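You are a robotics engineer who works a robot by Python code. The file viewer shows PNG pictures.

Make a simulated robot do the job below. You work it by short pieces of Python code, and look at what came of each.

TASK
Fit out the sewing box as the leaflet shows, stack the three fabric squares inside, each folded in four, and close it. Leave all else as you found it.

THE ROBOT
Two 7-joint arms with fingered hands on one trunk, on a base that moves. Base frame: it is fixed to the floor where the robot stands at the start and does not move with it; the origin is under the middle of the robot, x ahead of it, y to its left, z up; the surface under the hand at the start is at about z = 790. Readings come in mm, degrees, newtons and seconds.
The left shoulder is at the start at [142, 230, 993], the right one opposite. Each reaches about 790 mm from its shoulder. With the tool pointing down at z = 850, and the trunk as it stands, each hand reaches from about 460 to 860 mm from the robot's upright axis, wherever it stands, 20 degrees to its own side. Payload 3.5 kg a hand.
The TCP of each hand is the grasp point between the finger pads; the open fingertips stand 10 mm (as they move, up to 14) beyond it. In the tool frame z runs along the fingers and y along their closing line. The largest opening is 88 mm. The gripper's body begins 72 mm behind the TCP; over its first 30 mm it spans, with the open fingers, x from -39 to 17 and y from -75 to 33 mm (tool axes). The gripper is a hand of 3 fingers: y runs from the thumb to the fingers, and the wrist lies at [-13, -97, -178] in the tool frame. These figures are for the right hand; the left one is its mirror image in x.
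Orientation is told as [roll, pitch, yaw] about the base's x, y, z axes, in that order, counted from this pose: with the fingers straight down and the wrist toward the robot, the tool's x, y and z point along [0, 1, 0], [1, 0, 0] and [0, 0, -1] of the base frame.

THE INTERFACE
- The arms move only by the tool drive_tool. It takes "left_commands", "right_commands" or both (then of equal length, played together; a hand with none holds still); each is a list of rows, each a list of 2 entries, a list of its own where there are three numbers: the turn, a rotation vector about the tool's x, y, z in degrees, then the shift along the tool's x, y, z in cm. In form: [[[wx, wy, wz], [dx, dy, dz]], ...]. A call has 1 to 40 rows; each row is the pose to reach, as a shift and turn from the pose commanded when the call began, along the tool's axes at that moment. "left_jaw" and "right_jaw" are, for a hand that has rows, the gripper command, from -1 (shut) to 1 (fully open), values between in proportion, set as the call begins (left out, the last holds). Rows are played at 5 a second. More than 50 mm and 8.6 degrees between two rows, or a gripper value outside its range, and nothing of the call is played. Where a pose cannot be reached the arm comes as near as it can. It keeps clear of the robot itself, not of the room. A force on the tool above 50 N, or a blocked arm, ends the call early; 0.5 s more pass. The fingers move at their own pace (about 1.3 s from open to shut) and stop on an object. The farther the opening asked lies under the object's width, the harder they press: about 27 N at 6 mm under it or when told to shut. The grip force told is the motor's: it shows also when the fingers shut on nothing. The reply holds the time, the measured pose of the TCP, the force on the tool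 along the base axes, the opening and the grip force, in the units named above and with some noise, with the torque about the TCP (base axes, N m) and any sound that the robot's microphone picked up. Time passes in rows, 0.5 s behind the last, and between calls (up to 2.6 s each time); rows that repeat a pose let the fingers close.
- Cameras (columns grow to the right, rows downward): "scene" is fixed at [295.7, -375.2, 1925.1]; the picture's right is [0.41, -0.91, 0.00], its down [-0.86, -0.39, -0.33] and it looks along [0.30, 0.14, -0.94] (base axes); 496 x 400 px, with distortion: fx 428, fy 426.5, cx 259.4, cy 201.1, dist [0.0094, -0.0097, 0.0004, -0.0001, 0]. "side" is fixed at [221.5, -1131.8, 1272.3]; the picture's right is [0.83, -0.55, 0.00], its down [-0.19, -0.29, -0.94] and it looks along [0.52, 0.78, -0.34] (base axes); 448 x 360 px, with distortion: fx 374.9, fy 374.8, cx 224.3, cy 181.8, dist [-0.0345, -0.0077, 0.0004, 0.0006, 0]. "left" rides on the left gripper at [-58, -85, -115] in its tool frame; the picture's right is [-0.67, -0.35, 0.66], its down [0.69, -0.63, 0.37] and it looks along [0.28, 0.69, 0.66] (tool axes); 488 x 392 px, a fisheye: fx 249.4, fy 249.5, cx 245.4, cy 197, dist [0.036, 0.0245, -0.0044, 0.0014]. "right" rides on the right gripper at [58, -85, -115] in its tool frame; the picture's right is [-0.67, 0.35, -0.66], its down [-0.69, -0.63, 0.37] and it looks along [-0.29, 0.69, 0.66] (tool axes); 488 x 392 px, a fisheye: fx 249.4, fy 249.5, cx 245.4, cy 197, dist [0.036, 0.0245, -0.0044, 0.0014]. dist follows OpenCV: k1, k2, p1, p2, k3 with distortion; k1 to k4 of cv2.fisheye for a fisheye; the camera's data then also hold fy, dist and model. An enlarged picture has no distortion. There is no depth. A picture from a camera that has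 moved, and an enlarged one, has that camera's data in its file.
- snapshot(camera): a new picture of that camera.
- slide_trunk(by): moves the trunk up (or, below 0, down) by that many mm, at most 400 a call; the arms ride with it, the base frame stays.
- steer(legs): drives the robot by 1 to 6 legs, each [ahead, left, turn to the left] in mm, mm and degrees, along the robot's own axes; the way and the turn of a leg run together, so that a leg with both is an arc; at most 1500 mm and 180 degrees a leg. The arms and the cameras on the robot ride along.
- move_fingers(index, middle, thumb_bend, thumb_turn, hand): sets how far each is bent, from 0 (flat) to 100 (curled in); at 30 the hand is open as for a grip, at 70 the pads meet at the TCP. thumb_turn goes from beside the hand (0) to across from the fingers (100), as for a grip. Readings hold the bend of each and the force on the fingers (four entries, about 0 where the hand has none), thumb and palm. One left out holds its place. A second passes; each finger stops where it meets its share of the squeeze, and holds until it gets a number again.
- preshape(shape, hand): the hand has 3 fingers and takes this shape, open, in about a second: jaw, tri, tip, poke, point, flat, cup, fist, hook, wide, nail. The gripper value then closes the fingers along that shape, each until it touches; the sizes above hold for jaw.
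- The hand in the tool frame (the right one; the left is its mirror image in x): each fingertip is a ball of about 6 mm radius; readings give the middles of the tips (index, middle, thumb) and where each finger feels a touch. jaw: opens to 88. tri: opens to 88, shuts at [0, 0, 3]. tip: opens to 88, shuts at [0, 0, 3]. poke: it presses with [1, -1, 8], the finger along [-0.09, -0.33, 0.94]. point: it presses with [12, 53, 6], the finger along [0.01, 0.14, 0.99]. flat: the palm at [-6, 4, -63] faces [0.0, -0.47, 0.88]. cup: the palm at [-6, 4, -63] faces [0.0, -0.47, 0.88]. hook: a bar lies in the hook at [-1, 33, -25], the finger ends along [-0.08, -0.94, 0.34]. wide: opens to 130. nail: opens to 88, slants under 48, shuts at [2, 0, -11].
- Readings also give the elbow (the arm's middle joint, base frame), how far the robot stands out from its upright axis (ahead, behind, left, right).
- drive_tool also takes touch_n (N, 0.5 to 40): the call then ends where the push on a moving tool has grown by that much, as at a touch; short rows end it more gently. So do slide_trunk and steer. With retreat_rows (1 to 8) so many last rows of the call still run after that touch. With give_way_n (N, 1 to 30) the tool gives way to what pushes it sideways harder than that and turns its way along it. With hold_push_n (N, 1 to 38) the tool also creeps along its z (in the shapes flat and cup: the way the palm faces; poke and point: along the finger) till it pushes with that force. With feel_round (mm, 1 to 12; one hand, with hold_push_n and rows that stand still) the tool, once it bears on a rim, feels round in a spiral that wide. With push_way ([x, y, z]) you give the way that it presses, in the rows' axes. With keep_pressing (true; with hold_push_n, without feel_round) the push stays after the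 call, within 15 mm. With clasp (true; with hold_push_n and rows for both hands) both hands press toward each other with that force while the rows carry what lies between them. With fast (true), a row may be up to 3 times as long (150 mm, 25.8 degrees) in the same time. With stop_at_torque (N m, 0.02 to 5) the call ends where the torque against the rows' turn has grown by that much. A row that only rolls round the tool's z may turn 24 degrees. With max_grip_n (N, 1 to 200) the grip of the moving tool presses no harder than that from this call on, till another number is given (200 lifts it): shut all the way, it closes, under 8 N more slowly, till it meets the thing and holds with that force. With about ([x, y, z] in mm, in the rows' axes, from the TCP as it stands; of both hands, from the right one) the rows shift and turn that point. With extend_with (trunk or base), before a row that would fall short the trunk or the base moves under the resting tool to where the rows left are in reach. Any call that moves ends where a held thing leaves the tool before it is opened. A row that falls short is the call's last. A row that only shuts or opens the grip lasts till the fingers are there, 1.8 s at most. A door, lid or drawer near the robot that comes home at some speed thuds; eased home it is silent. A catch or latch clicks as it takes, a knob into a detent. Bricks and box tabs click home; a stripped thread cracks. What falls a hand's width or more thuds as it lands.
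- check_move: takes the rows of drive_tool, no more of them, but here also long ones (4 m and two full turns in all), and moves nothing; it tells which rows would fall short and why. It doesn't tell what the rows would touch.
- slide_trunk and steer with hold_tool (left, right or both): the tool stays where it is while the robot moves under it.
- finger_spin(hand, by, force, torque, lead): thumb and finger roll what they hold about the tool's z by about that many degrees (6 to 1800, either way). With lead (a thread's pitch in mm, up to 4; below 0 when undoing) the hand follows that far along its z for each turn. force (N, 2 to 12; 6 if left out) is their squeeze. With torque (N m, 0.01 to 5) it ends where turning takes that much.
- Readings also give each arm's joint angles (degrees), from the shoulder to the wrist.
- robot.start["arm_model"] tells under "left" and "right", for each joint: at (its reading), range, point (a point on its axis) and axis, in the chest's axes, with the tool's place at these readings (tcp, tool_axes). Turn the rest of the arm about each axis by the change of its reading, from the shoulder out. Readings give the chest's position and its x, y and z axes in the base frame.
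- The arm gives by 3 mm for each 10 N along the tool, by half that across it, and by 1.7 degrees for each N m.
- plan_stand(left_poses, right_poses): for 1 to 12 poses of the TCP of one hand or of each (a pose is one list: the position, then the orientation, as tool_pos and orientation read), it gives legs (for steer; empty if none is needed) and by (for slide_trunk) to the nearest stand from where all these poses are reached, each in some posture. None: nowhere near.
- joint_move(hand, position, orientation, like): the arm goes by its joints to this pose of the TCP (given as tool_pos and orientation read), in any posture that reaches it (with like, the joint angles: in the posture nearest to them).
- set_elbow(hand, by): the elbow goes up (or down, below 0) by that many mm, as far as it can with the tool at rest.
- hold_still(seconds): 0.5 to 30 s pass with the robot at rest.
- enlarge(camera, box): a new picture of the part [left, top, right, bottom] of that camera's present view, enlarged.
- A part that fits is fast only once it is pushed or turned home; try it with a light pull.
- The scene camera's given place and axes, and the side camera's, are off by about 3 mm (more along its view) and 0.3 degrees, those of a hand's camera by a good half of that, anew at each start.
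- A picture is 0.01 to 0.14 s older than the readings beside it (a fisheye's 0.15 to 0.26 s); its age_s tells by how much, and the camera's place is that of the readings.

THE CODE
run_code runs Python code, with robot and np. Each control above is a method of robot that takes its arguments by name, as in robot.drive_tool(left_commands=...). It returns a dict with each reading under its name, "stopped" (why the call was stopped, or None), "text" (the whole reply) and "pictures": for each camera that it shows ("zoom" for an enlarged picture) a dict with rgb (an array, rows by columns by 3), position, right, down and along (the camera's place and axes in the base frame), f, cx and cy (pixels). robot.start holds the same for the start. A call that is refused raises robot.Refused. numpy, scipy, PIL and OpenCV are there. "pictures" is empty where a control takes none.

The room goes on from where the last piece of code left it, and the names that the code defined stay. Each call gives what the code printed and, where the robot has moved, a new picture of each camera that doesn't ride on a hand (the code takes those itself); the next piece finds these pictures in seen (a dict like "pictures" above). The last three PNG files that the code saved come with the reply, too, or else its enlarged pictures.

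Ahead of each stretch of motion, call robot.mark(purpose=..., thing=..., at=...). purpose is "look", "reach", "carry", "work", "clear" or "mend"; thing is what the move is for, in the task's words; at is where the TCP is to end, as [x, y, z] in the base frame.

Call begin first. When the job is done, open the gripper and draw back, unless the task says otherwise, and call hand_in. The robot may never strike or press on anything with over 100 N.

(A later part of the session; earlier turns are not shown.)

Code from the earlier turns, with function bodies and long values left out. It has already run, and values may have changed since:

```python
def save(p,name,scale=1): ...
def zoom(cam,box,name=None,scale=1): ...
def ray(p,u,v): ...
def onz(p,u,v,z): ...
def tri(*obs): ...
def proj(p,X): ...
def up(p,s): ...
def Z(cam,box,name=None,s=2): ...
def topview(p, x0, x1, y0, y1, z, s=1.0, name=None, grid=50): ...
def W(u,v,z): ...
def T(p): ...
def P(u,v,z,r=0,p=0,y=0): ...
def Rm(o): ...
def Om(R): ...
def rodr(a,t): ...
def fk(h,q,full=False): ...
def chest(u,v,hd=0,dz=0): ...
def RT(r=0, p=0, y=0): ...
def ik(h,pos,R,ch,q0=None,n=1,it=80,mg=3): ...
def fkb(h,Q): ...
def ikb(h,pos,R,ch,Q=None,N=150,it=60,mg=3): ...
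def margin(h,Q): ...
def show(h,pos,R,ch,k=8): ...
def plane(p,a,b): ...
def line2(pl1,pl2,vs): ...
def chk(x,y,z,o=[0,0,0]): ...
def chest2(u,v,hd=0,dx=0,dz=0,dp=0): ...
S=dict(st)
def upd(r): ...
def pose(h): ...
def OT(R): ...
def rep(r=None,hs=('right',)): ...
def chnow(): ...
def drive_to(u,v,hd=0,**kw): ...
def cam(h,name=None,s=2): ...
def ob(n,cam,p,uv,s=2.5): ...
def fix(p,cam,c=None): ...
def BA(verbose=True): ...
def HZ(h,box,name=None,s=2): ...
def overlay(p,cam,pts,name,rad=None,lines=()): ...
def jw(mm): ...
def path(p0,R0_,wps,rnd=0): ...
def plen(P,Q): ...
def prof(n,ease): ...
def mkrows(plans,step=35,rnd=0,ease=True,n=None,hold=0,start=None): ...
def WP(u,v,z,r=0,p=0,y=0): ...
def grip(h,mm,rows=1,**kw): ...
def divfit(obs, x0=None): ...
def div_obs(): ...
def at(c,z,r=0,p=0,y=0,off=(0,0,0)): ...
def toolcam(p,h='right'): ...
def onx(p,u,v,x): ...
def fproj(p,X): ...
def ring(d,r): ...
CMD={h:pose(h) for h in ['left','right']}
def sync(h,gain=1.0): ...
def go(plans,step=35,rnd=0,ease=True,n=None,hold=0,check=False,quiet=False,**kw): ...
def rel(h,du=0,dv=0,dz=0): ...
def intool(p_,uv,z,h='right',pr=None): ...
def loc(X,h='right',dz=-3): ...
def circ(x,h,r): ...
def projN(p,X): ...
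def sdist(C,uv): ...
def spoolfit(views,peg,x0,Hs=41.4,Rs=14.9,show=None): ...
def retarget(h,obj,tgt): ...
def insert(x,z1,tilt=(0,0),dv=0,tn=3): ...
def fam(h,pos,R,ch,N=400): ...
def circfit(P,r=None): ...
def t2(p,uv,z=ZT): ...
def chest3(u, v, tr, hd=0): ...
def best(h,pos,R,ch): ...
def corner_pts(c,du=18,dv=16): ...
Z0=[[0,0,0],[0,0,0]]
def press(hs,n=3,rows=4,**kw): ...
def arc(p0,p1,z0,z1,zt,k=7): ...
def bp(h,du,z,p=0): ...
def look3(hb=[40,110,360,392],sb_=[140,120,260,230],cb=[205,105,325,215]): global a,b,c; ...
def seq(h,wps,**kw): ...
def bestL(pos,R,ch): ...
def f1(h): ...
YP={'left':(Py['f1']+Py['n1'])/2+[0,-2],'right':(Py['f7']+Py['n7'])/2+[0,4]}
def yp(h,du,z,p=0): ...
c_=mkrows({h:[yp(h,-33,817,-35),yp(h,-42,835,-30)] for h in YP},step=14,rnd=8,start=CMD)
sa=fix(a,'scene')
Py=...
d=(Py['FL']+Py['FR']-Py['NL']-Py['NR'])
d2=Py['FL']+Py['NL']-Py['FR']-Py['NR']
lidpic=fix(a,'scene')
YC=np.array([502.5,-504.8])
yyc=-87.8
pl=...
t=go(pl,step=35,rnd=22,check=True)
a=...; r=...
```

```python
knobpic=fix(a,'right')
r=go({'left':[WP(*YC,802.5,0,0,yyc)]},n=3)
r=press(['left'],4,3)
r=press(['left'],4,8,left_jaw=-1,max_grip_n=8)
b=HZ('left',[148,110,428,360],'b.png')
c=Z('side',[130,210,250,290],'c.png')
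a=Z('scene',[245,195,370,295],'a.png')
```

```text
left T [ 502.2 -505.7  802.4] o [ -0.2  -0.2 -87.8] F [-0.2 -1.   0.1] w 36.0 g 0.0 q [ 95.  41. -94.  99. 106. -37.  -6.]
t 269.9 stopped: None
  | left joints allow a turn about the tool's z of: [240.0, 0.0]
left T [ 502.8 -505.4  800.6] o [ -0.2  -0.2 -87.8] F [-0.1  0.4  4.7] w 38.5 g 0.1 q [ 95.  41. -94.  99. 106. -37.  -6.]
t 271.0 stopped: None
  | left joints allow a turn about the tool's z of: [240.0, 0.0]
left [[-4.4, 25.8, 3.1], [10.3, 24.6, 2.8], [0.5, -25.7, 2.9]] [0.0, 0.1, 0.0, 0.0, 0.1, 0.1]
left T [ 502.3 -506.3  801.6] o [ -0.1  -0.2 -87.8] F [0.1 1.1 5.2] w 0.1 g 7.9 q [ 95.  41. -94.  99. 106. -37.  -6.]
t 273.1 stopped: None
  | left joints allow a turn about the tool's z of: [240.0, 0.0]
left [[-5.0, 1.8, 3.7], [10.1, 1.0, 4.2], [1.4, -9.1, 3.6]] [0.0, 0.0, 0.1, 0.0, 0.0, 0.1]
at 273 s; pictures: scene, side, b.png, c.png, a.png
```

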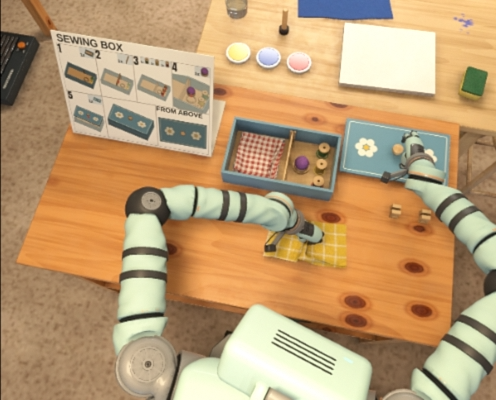

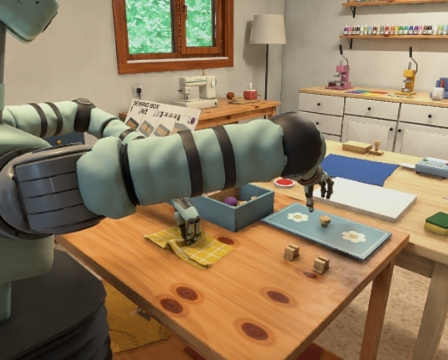

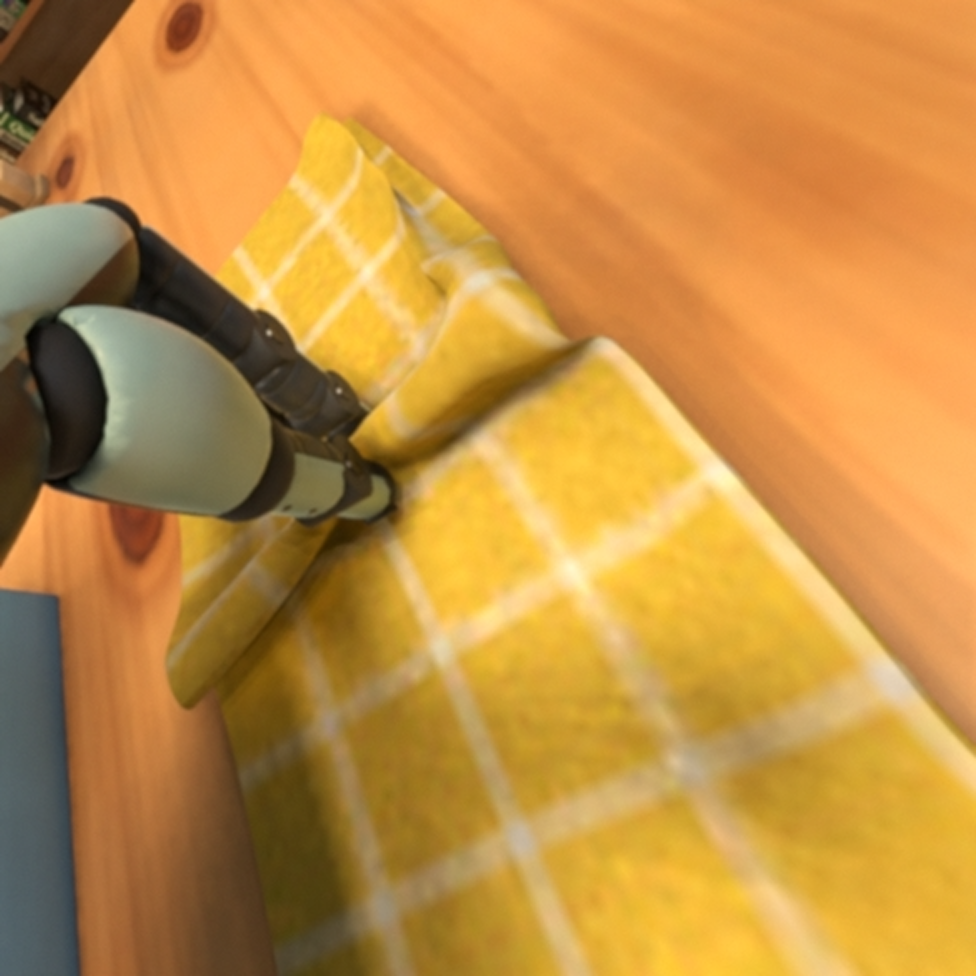

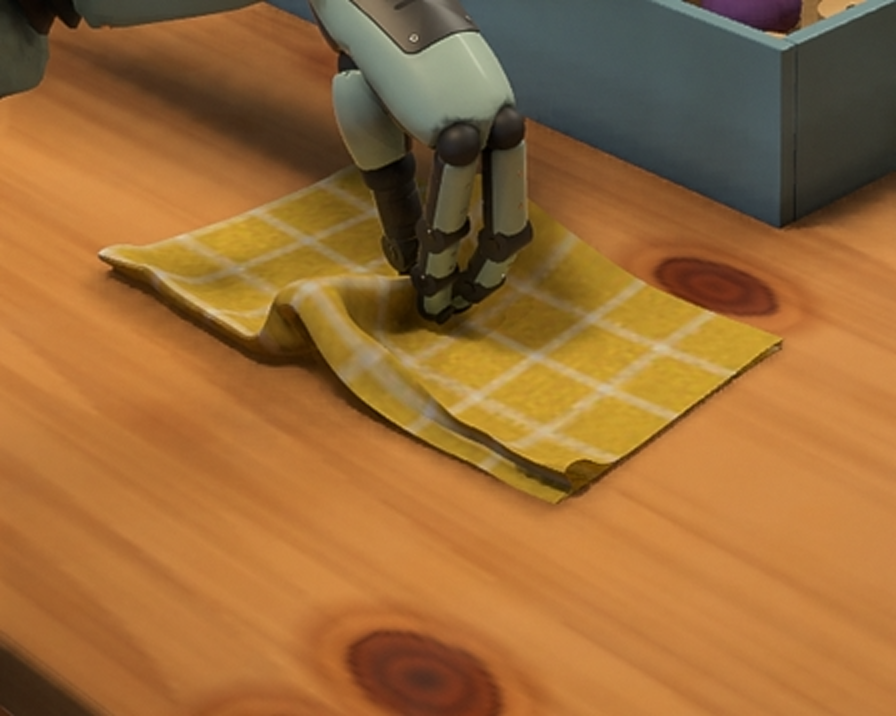

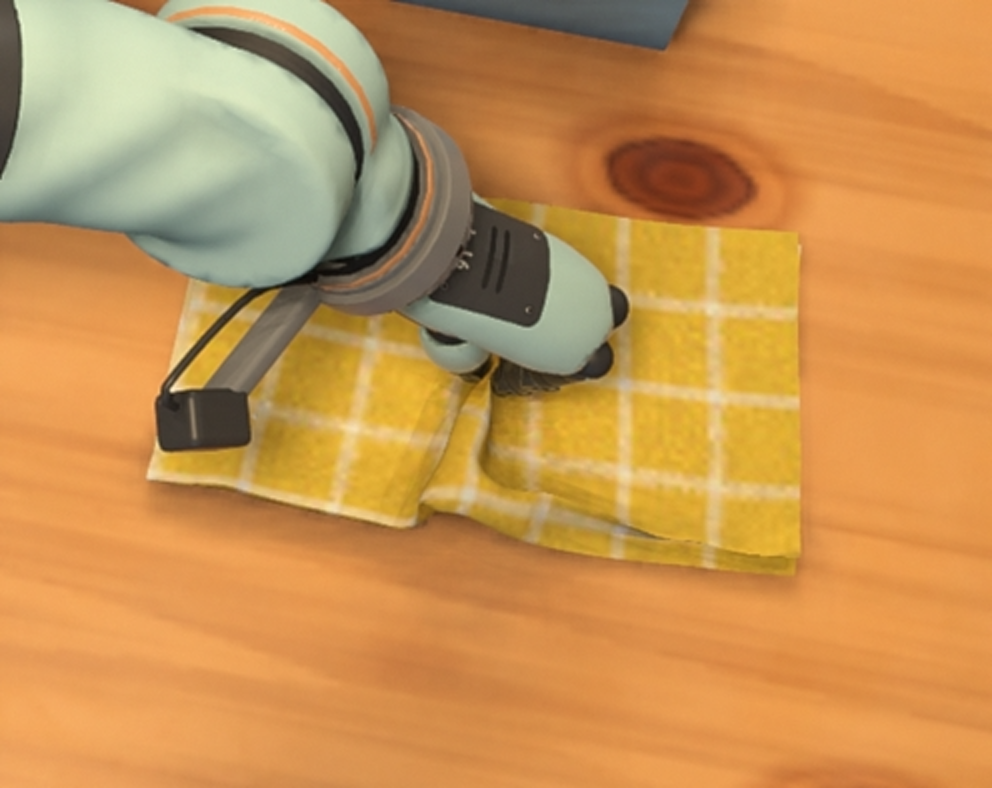

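```python
robot.mark(purpose="work",thing="yellow fabric square (second fold)",at=W(*YC,940).tolist())
r=go({'left':[WP(*YC,940,0,0,yyc)]},step=16)
print(S['left_fingertips'])
b=HZ('left',[148,110,428,360],'b.png')
c=Z('side',[130,175,250,275],'c.png')
a=Z('scene',[245,185,370,285],'a.png')
```

```text
left T [ 503. -503.  938.] o [ -0.2   0.3 -88. ] F [-0.5 -0.6 -0.3] w 0.1 g 7.8 q [108.  48. -87. 104. 124. -50.  -2.]
t 276.0 stopped: None
  | left joints allow a turn about the tool's z of: [70.0, -140.0]
[[-2.5, 2.3, 3.5], [10.2, -0.8, 4.1], [1.8, -9.5, 4.8]]
at 277 s; pictures: scene, side, b.png, c.png, a.png
```

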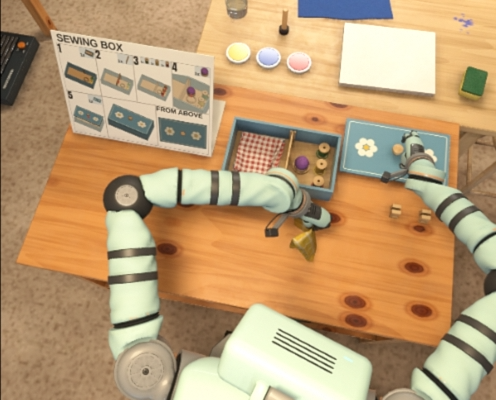

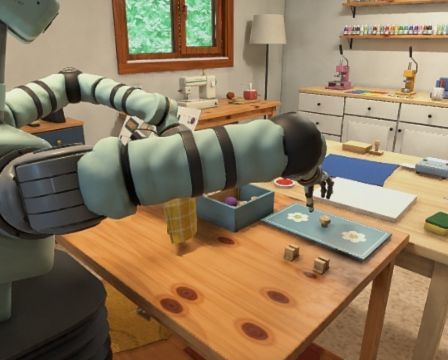

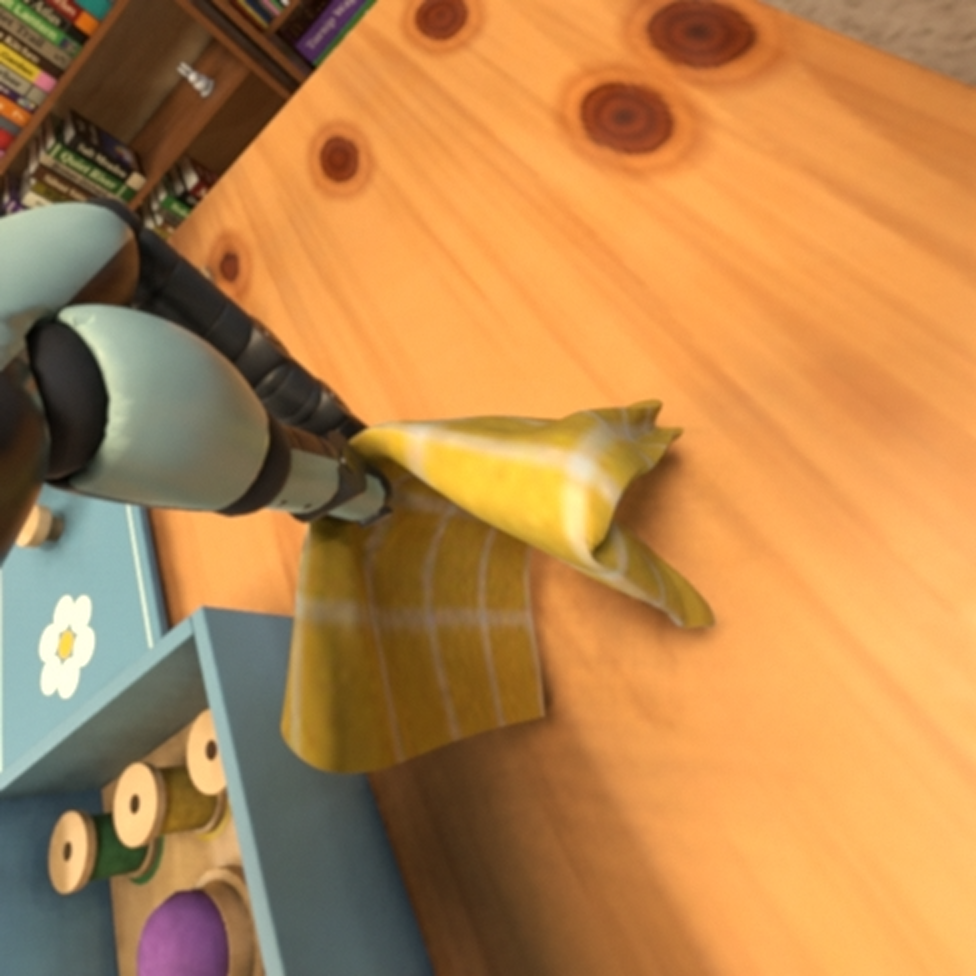

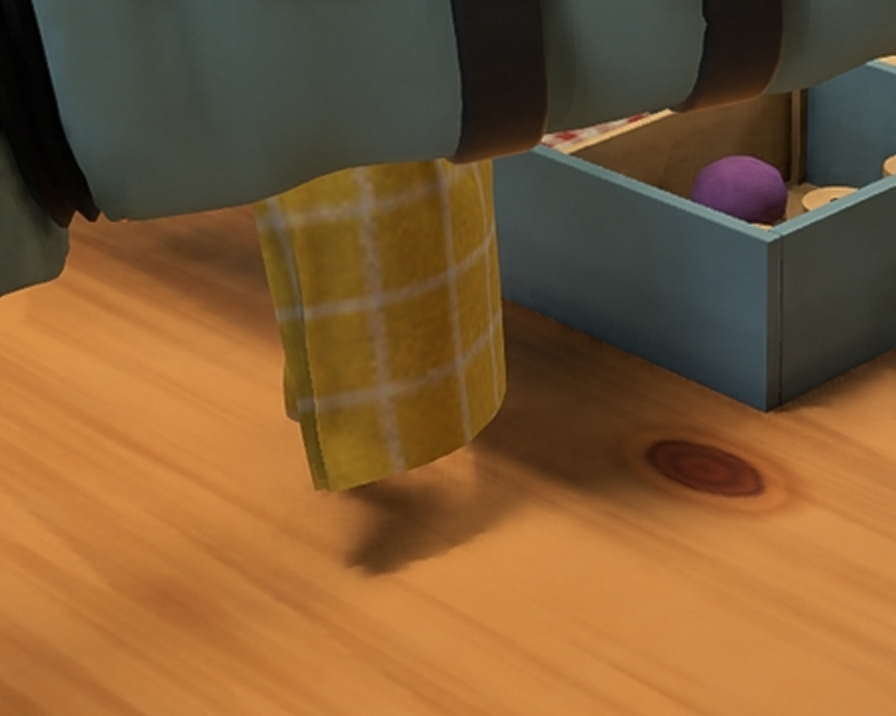

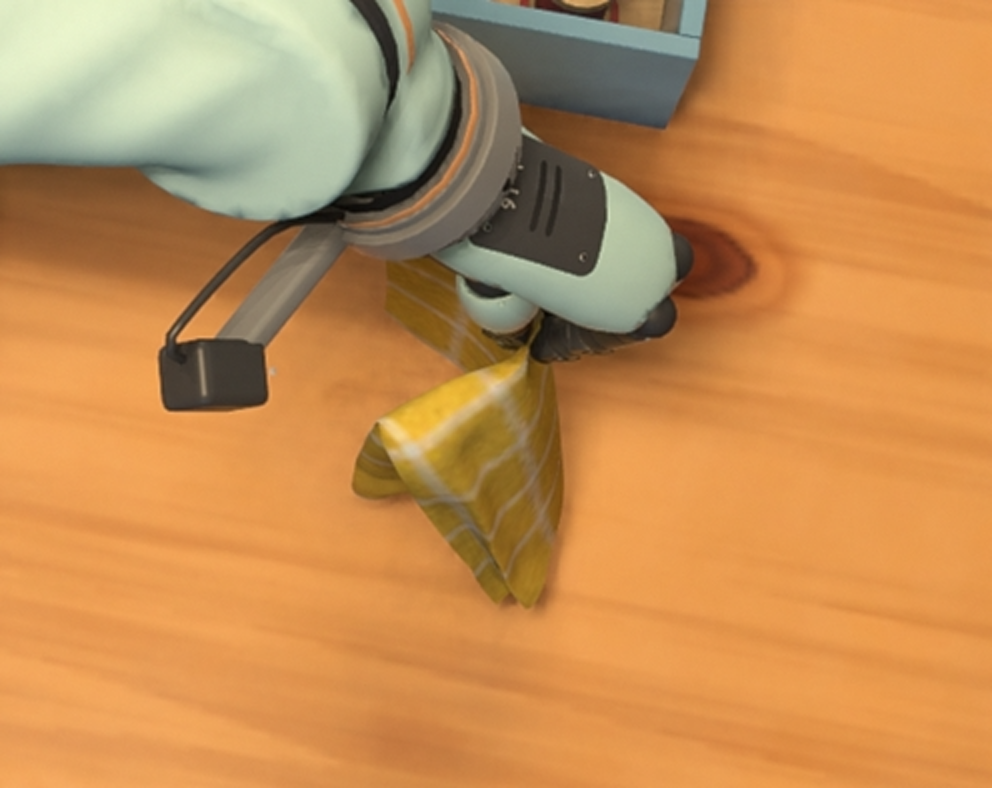

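```python
hb_=fix(b,'left');sb=fix(c,'side');sc=fix(a,'scene')
pT,RTool=pose('left')
for nm,o in {'thumb half spine corner':[(hb_,708,625),(sc,357,493)],'thumb half free corner':[(hb_,545,715),(sc,386,308)],'finger half spine corner':[(hb_,660,402),(sc,530,607),(sb,328,490)],'top spine end':[(hb_,590,548),(sc,380,422)]}.items():
    x,e=tri(*o);print(nm,T(x),'tool',(RTool.T@(x-pT)).round(),np.round(e,1))
x=onz(hb_,285,735,942);print('top free',T(x),(RTool.T@(x-pT)).round())
vy=-330;ylf=0
car=[WP(520,-430,955,0,0,-50),WP(560,-340,960,0,8,-8),WP(600,vy,952,0,12,ylf),WP(650,vy,930,0,17,ylf),WP(700,vy,902,0,20,ylf)]
t=go({'left':car+[WP(733,vy,878,0,17,ylf),WP(761,vy,862,0,10,ylf),WP(760,vy,853,0,9,ylf)]},step=24,rnd=14,check=True)
```

```text
thumb half spine corner [ 481.5 -461.8  797.5] tool [-20. -41. 141.] [2.2 2.2]
thumb half free corner [ 536.2 -459.5  828.3] tool [ 35. -42. 110.] [1.1 1.1]
finger half spine corner [ 445.7 -520.1  824.8] tool [-58.  16. 113.] [1.7 2.2 1.4]
top spine end [ 470.5 -460.5  931.2] tool [-31. -43.   7.] [0.7 0.7]
top free [ 540.8 -460.8  942. ] [ 39. -41.  -4.]
31 rows: every row is in reach
at 277 s; pictures: scene, side
```

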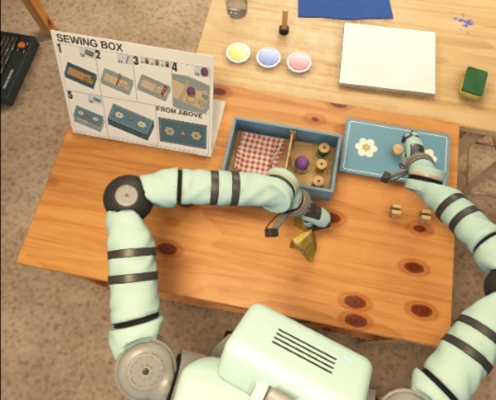

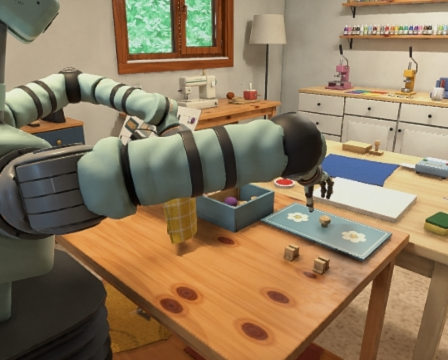

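```python
robot.mark(purpose="carry",thing="yellow fabric square",at=W(760,vy,853).tolist())
r=go({'left':car},step=22,rnd=14)
def look3L(hb=[158,130,468,392],sb_=[140,130,260,240],cb=[205,105,325,215]):
    global a,b,c
    a=HZ('left',hb,'a.png');b=HZ('right',[20,60,250,260],'b.png');c=Z('scene',cb,'c.png')
look3L()
```

```text
left T [ 700.9 -332.4  900.5] o [ 0.5 19.9  0.1] F [-0.5 -0.2  0.5] w 0.1 g 8.0 q [ 112.   41. -105.   62.  124.  -72.   61.]
t 283.9 stopped: None
  | left joints allow a turn about the tool's z of: [60.0, -50.0]
at 284 s; pictures: scene, side, a.png, b.png, c.png
```

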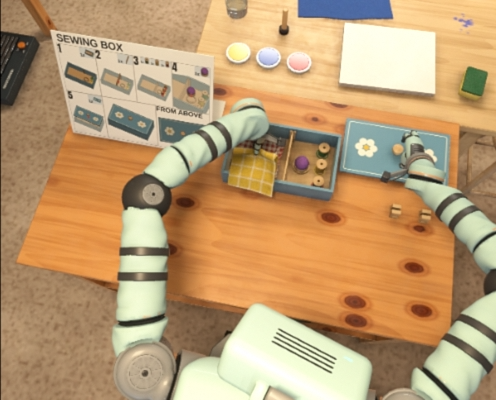

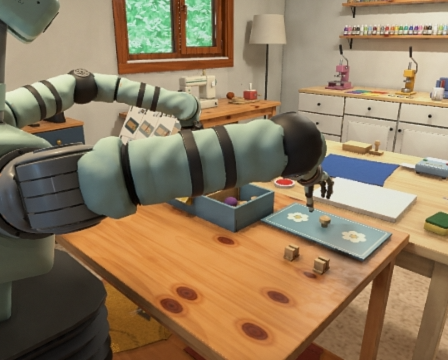

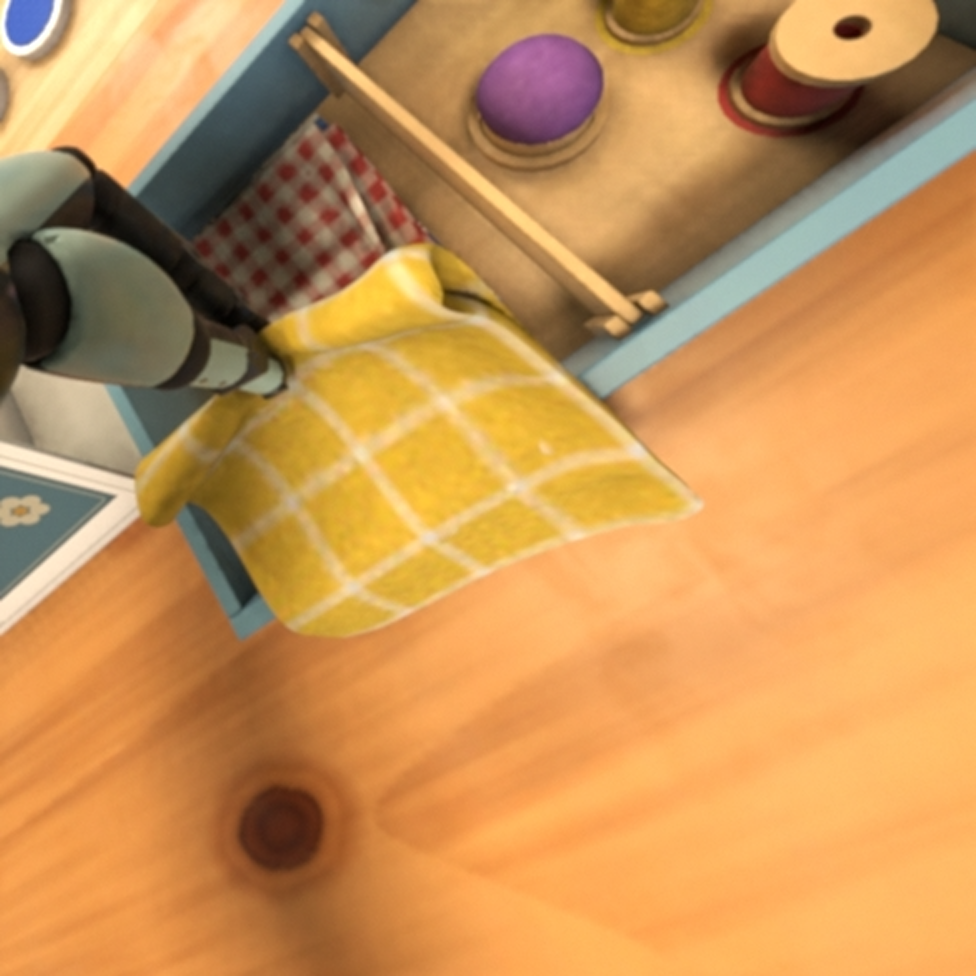

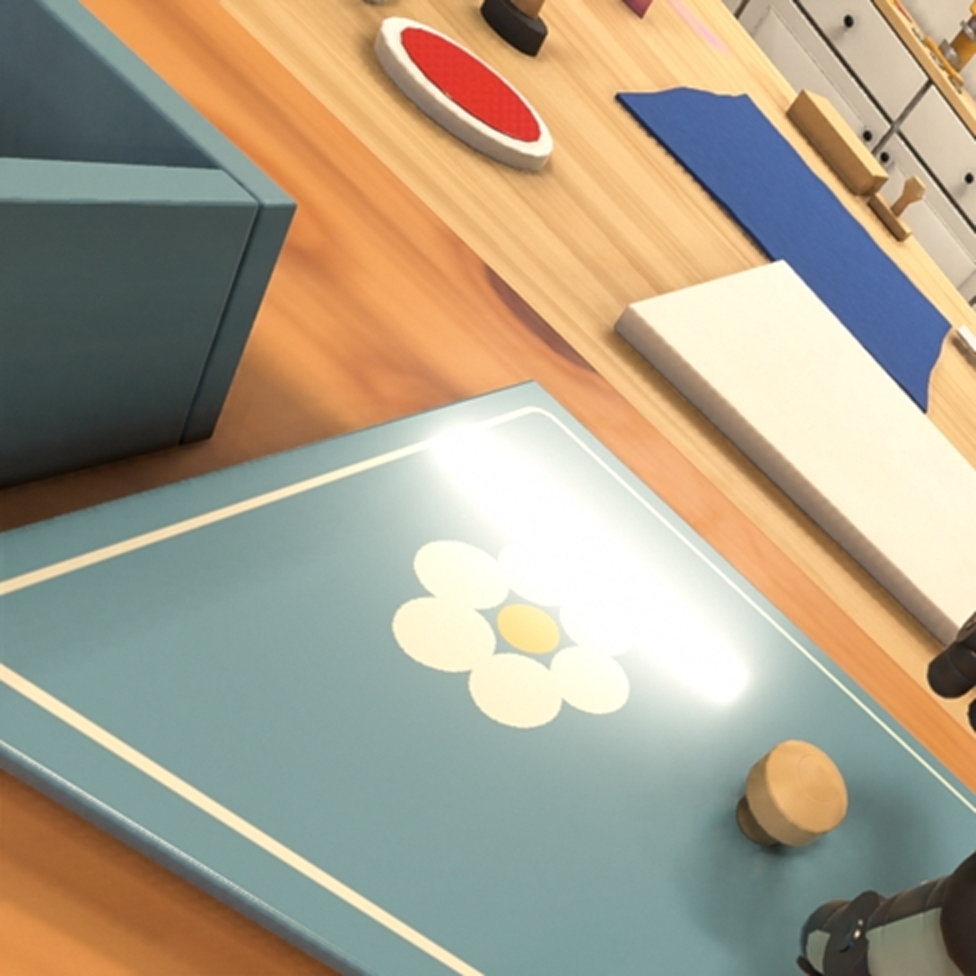

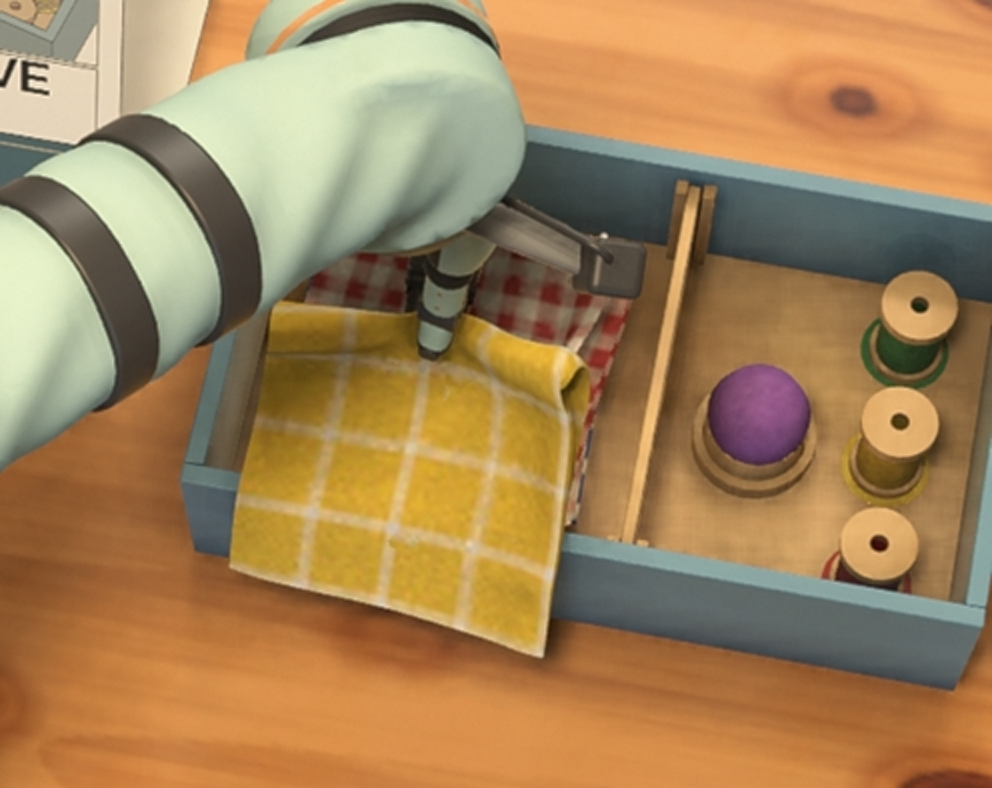

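```python
r=go({'left':[WP(733,vy,878,0,17,ylf),WP(761,vy,860,0,10,ylf),WP(760,vy,850,0,9,ylf)]},step=12,rnd=6)
a=HZ('left',[158,130,468,392],'a.png');c=Z('scene',[205,105,325,215],'c.png')
```

```text
left T [ 759.7 -330.   849. ] o [ 0.1  8.9 -0.2] F [ 0.1 -0.1 -1.2] w 0.1 g 8.1 q [ 105.   34. -108.   50.  114.  -55.   56.]
t 287.1 stopped: None
  | left joints allow a turn about the tool's z of: [40.0, -40.0]
at 287 s; pictures: scene, side, a.png, c.png
```

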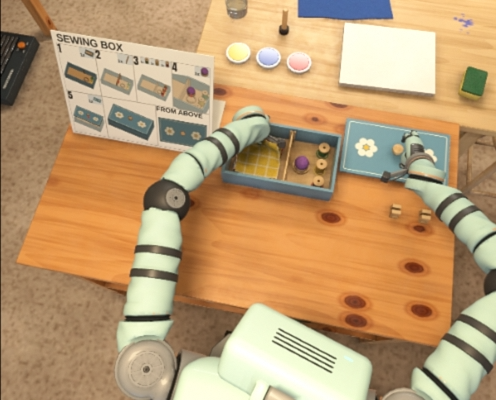

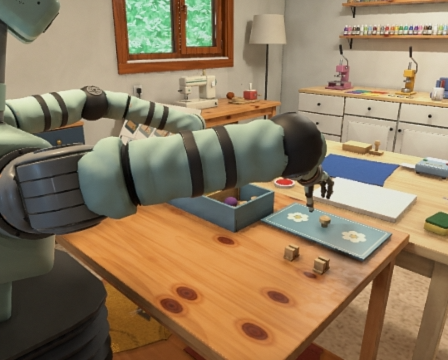

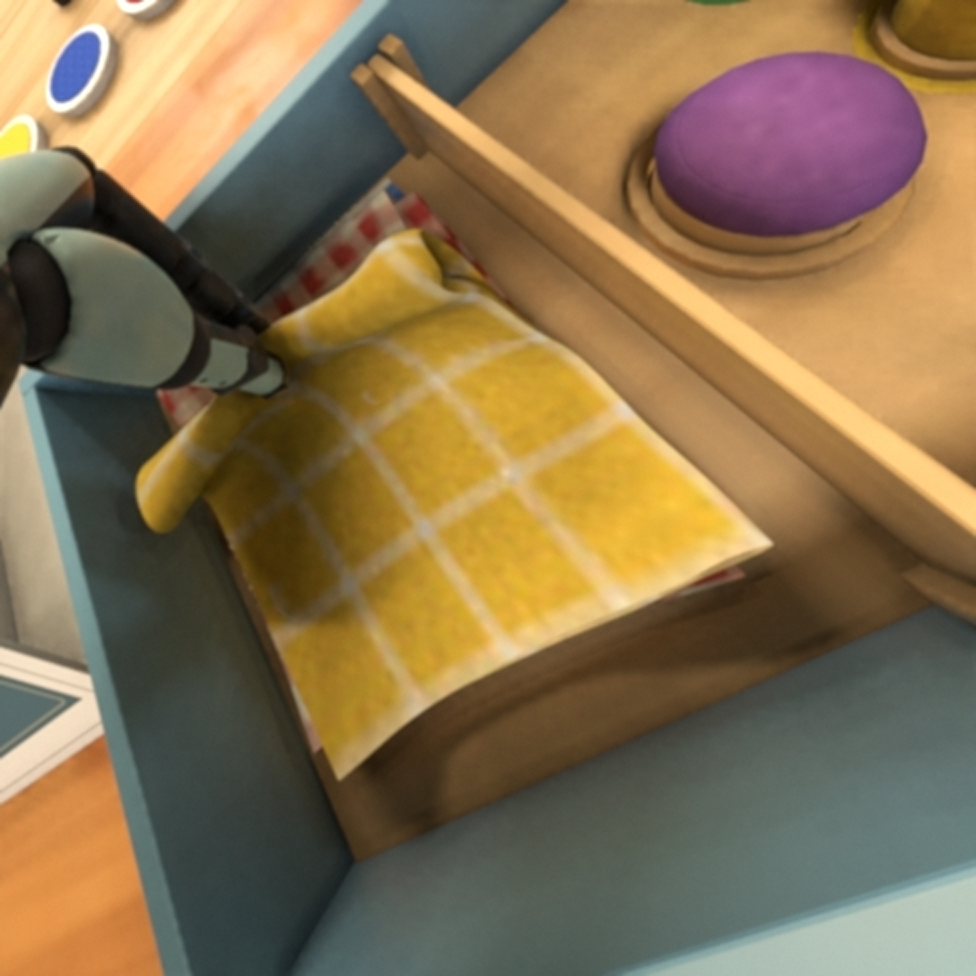

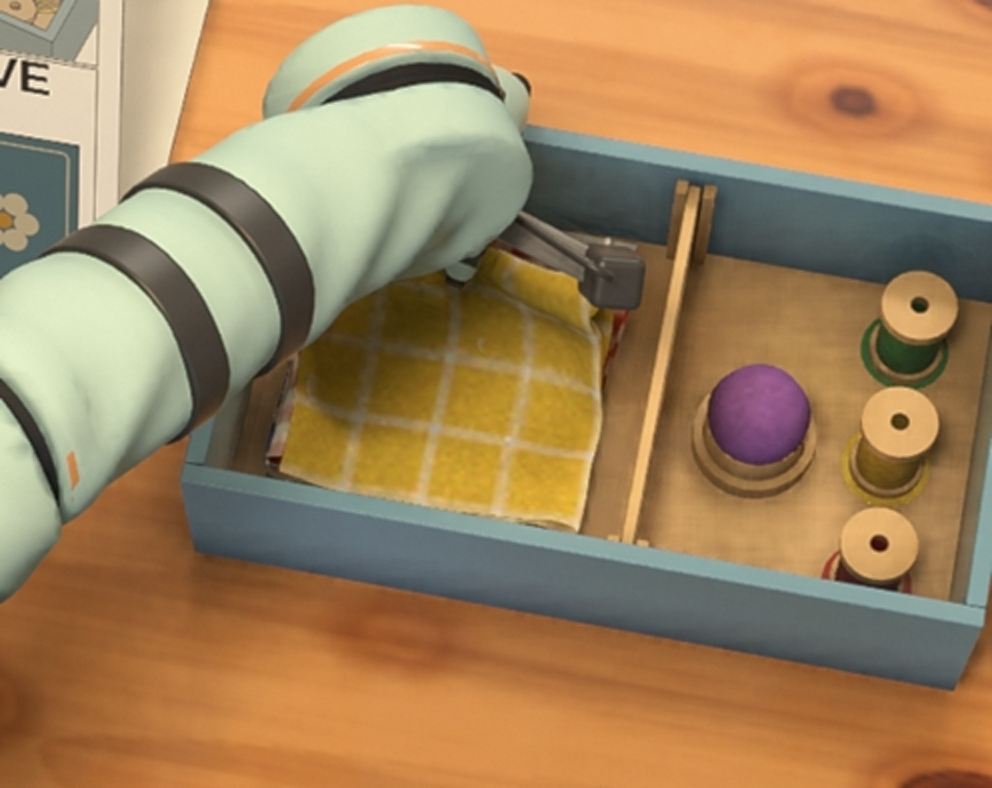

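```python
robot.mark(purpose="clear",thing="yellow fabric square",at=W(742,vy,908).tolist())
y_=0;v_=vy
r=seq('left',[WP(760,v_,849,0,6,y_),WP(761,v_,847,0,2,y_),WP(765,v_,847,0,-2,y_),WP(770,v_,853,0,-4,y_),WP(773,v_,865,0,-5,y_),WP(767,v_,882,0,-5,y_),WP(754,v_,898,0,-5,y_),WP(742,v_,908,0,-5,y_)],left_jaw=jw(18))
a=HZ('left',[168,150,428,380],'a.png');c=Z('scene',[205,105,325,215],'c.png')
```

```text
left T [ 741.9 -329.4  908.1] o [ 0.1 -5.1  0.1] F [0.  0.1 0.5] w 18.8 g 0.1 q [ 119.   44. -120.   78.   87.  -43.   86.]
t 289.2 stopped: None
  | left joints allow a turn about the tool's z of: [20.0, -80.0]
at 289 s; pictures: scene, side, a.png, c.png
```

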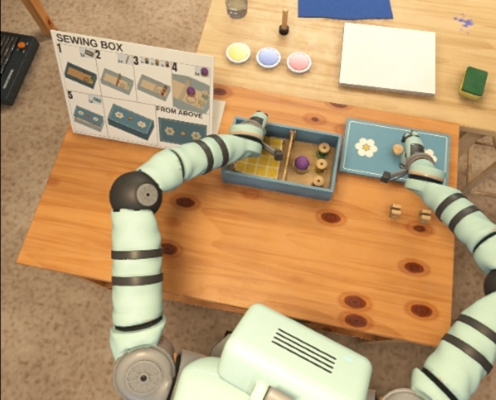

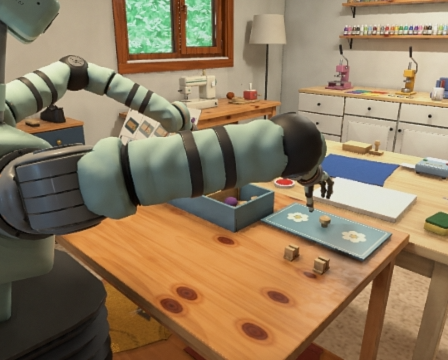

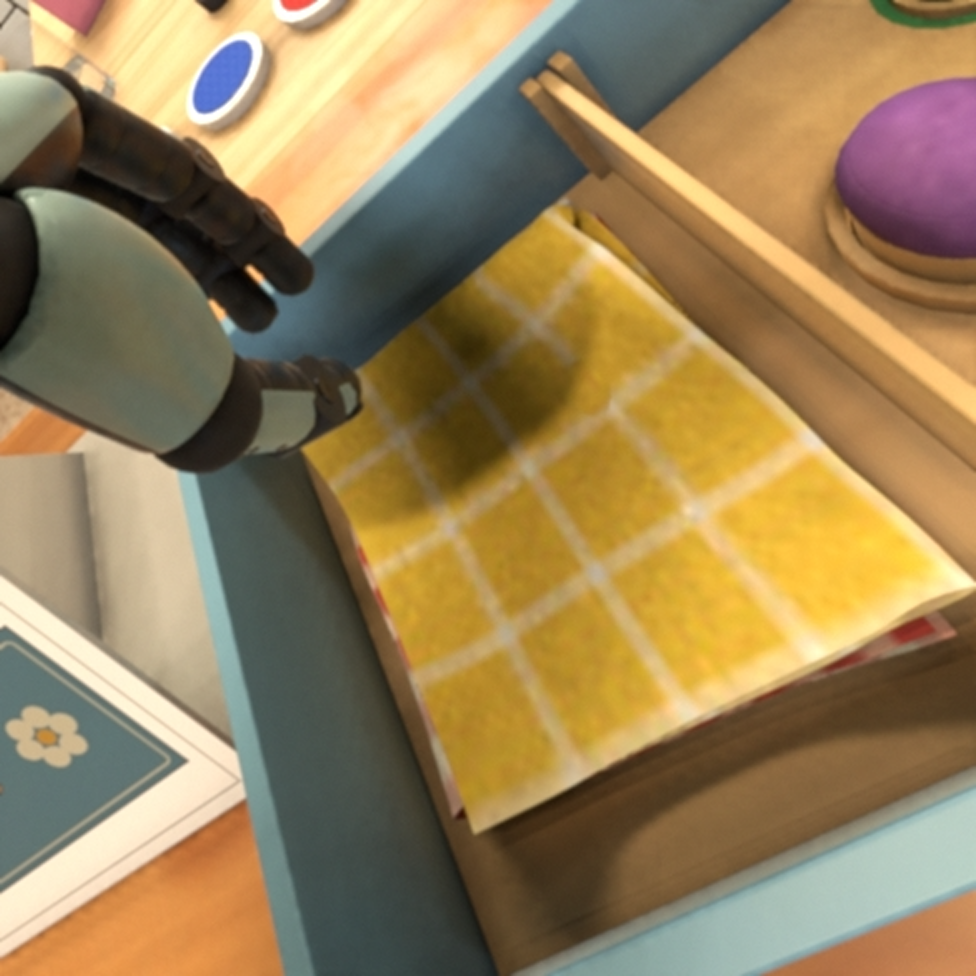

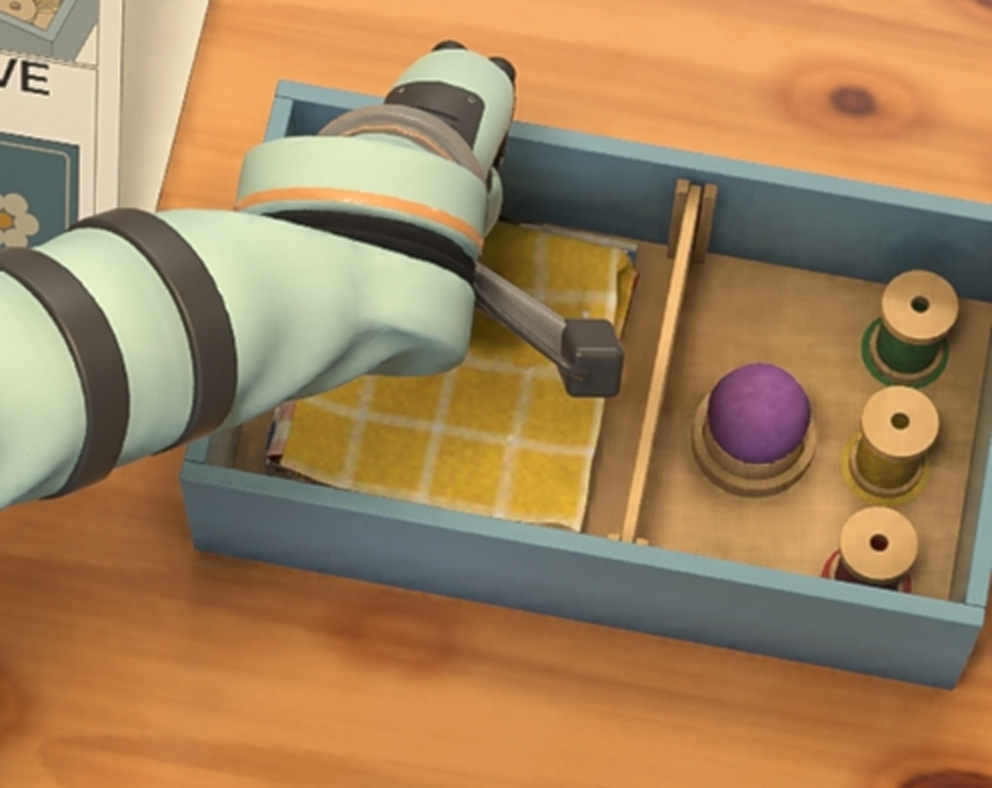

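```python
b=Z('side',[305,205,345,237],'b.png')
a=HZ('right',[170,195,240,265],'a.png')
for k,uv in dict(FL=(91,109),FR=(881,240),NR=(859,657),NL=(33,513),f1=(238,335),f2=(691,412)).items(): print(k,t2(lidpic,uv,802))
x,e=tri((lidpic,482,343),(knobpic,438,437));print(T(x),e)
x,e=tri((lidpic,238,335),(knobpic,113,260));print(T(x),e)
```

```text
FL [ 902.6 -562.7]
FR [ 902.1 -868.4]
NR [ 726.7 -867.5]
NL [ 727.4 -562.2]
f1 [ 815.3 -629.6]
f2 [ 815.  -800.9]
[ 813.  -713.8  831. ] [0.1979782253149371, 0.19797822531493547]
[ 813.8 -629.1  804.8] [0.03931554772922871, 0.03931554772929871]
at 289 s; pictures: b.png, a.png
```

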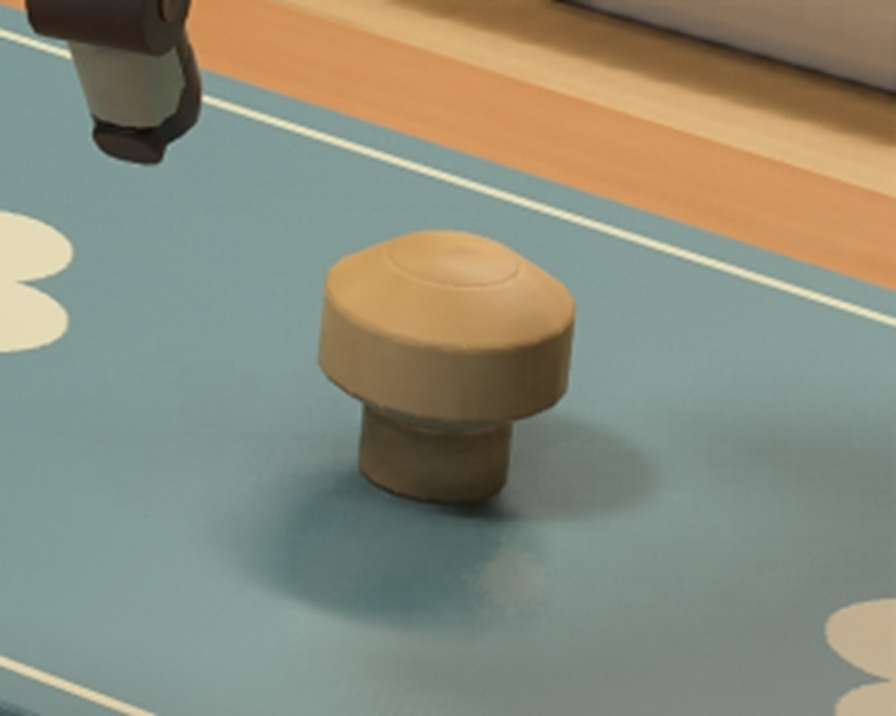

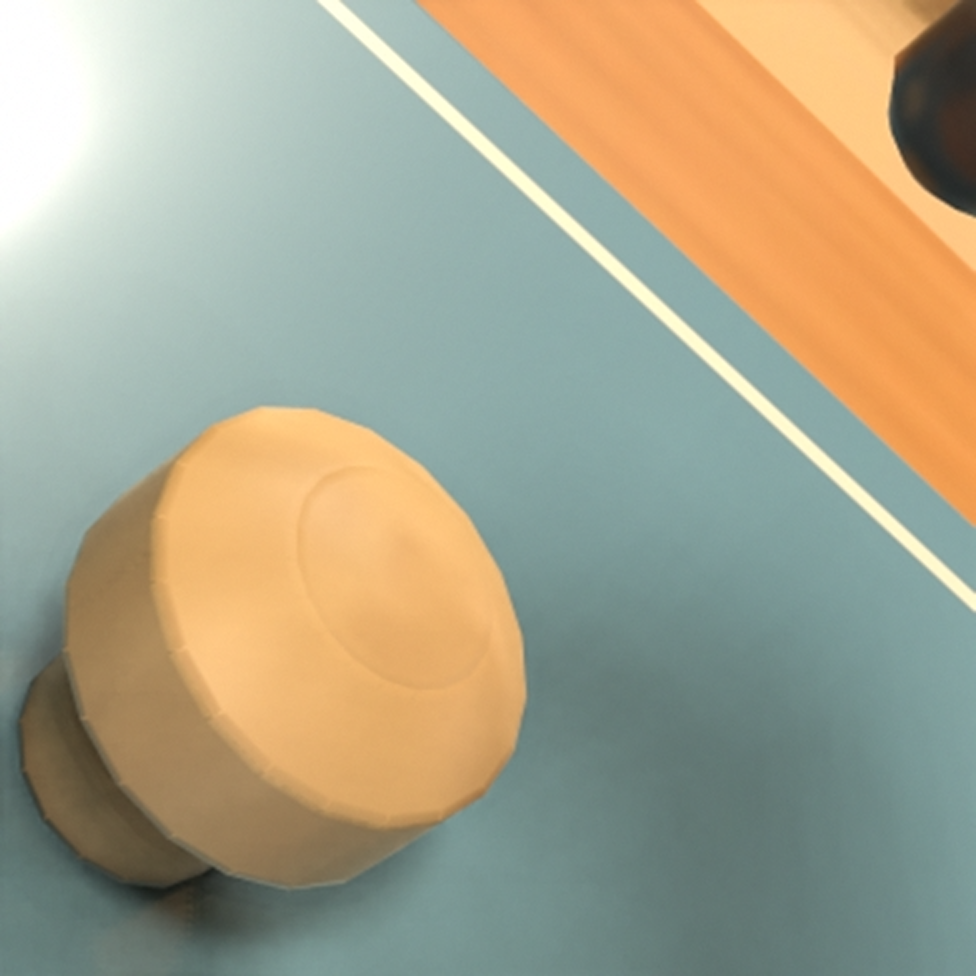

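```python
ch=chnow();print(T(ch[0]),S['trunk travel left (down, up)'])
K=np.array([814.2,-714.5])
for p in (0,-3,-6,-9,-12):
    print(p,[best('right',*WP(u,v,z,0,p,0),ch) for u,v,z in [(*K,823),(*K,850),(790,-690,905),(722,-395,915),(722,-395,888)]])
ch2=chest3(46,-466.8,60)
for p in (0,-3):
    print('tr60',p,[best('right',*WP(u,v,z,0,p,0),ch2) for u,v,z in [(*K,823),(*K,850),(790,-690,905),(722,-395,915),(722,-395,888)]])
# left hand: a resting place from which its camera sees the box
for p in [WP(540,-130,900,0,-15,-20),WP(560,-150,890,0,-20,-15)]: print(bestL(*p,ch))
```

```text
[  82.4 -469.3 1090. ] [-171.0, 283.0]
0 [22, 27, 49, 34, 33]
-3 [32, 36, 54, 36, 35]
-6 [39, 42, 58, 37, 36]
-9 [44, 47, 62, 38, 37]
-12 [48, 51, 65, 39, 38]
tr60 0 [42, 44, 58, 40, 39]
tr60 -3 [47, 49, 62, 41, 40]
21
19
at 289 s; pictures: none, as the robot has not moved
```

```python
ka=fix(a,'right');print(t2(ka,(397,577),831),t2(ka,(397,577),830))
x,e=tri((ka,397,577),(lidpic,482,343),(fix(b,'side'),453,258));print(T(x),e)
KG=np.array([813.8,-713.3])
pl={'left':[WP(660,-290,918,0,-10,-8),WP(575,-140,895,0,-18,-32)],
    'right':[WP(808,KG[1],862,0,-5,0),WP(*KG,845,0,-3,0),WP(*KG,825,0,-3,0)]}
t=go(pl,step=24,rnd=12,check=True)
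if t.startswith('every'):
    robot.mark(purpose="reach",thing="lid (by its knob)",at=W(*KG,824).tolist())
    r=go(pl,step=24,rnd=12,left_jaw=jw(60))
    print(S['right_fingertips'])
    a=HZ('right',[150,160,310,320],'a.png');b=Z('side',[295,190,355,238],'b.png');c=Z('scene',[210,105,350,215],'c.png')
```

```text
[ 816.3 -714.7] [ 817.3 -715.1]
[ 815.1 -714.8  830.8] [0.9758851198428978, 1.860899134117571, 1.2543155415418834]
13 rows: every row is in reach
left T [ 575.2 -140.4  895.4] o [ -0.2 -18.2 -31.9] F [-1.2  0.3 -0.2] w 59.8 g 0.1 q [ 125.   97. -141.  113.   33.    4.   62.]
right T [ 814.9 -713.5  825.6] o [-0.  -3.1  0.1] F [ 0.7 -1.1  0.3] w 52.2 g 0.1 q [ 93.  37. -95.  36. 102. -42.  36.]
t 292.9 stopped: None
  | left joints allow a turn about the tool's z of: [300.0, -100.0]
  | right joints allow a turn about the tool's z of: [30.0, -10.0]
[[4.7, 33.5, 2.4], [-8.8, 33.3, 3.3], [0.0, -33.6, 1.8]]
at 293 s; pictures: scene, side, a.png, b.png, c.png
```

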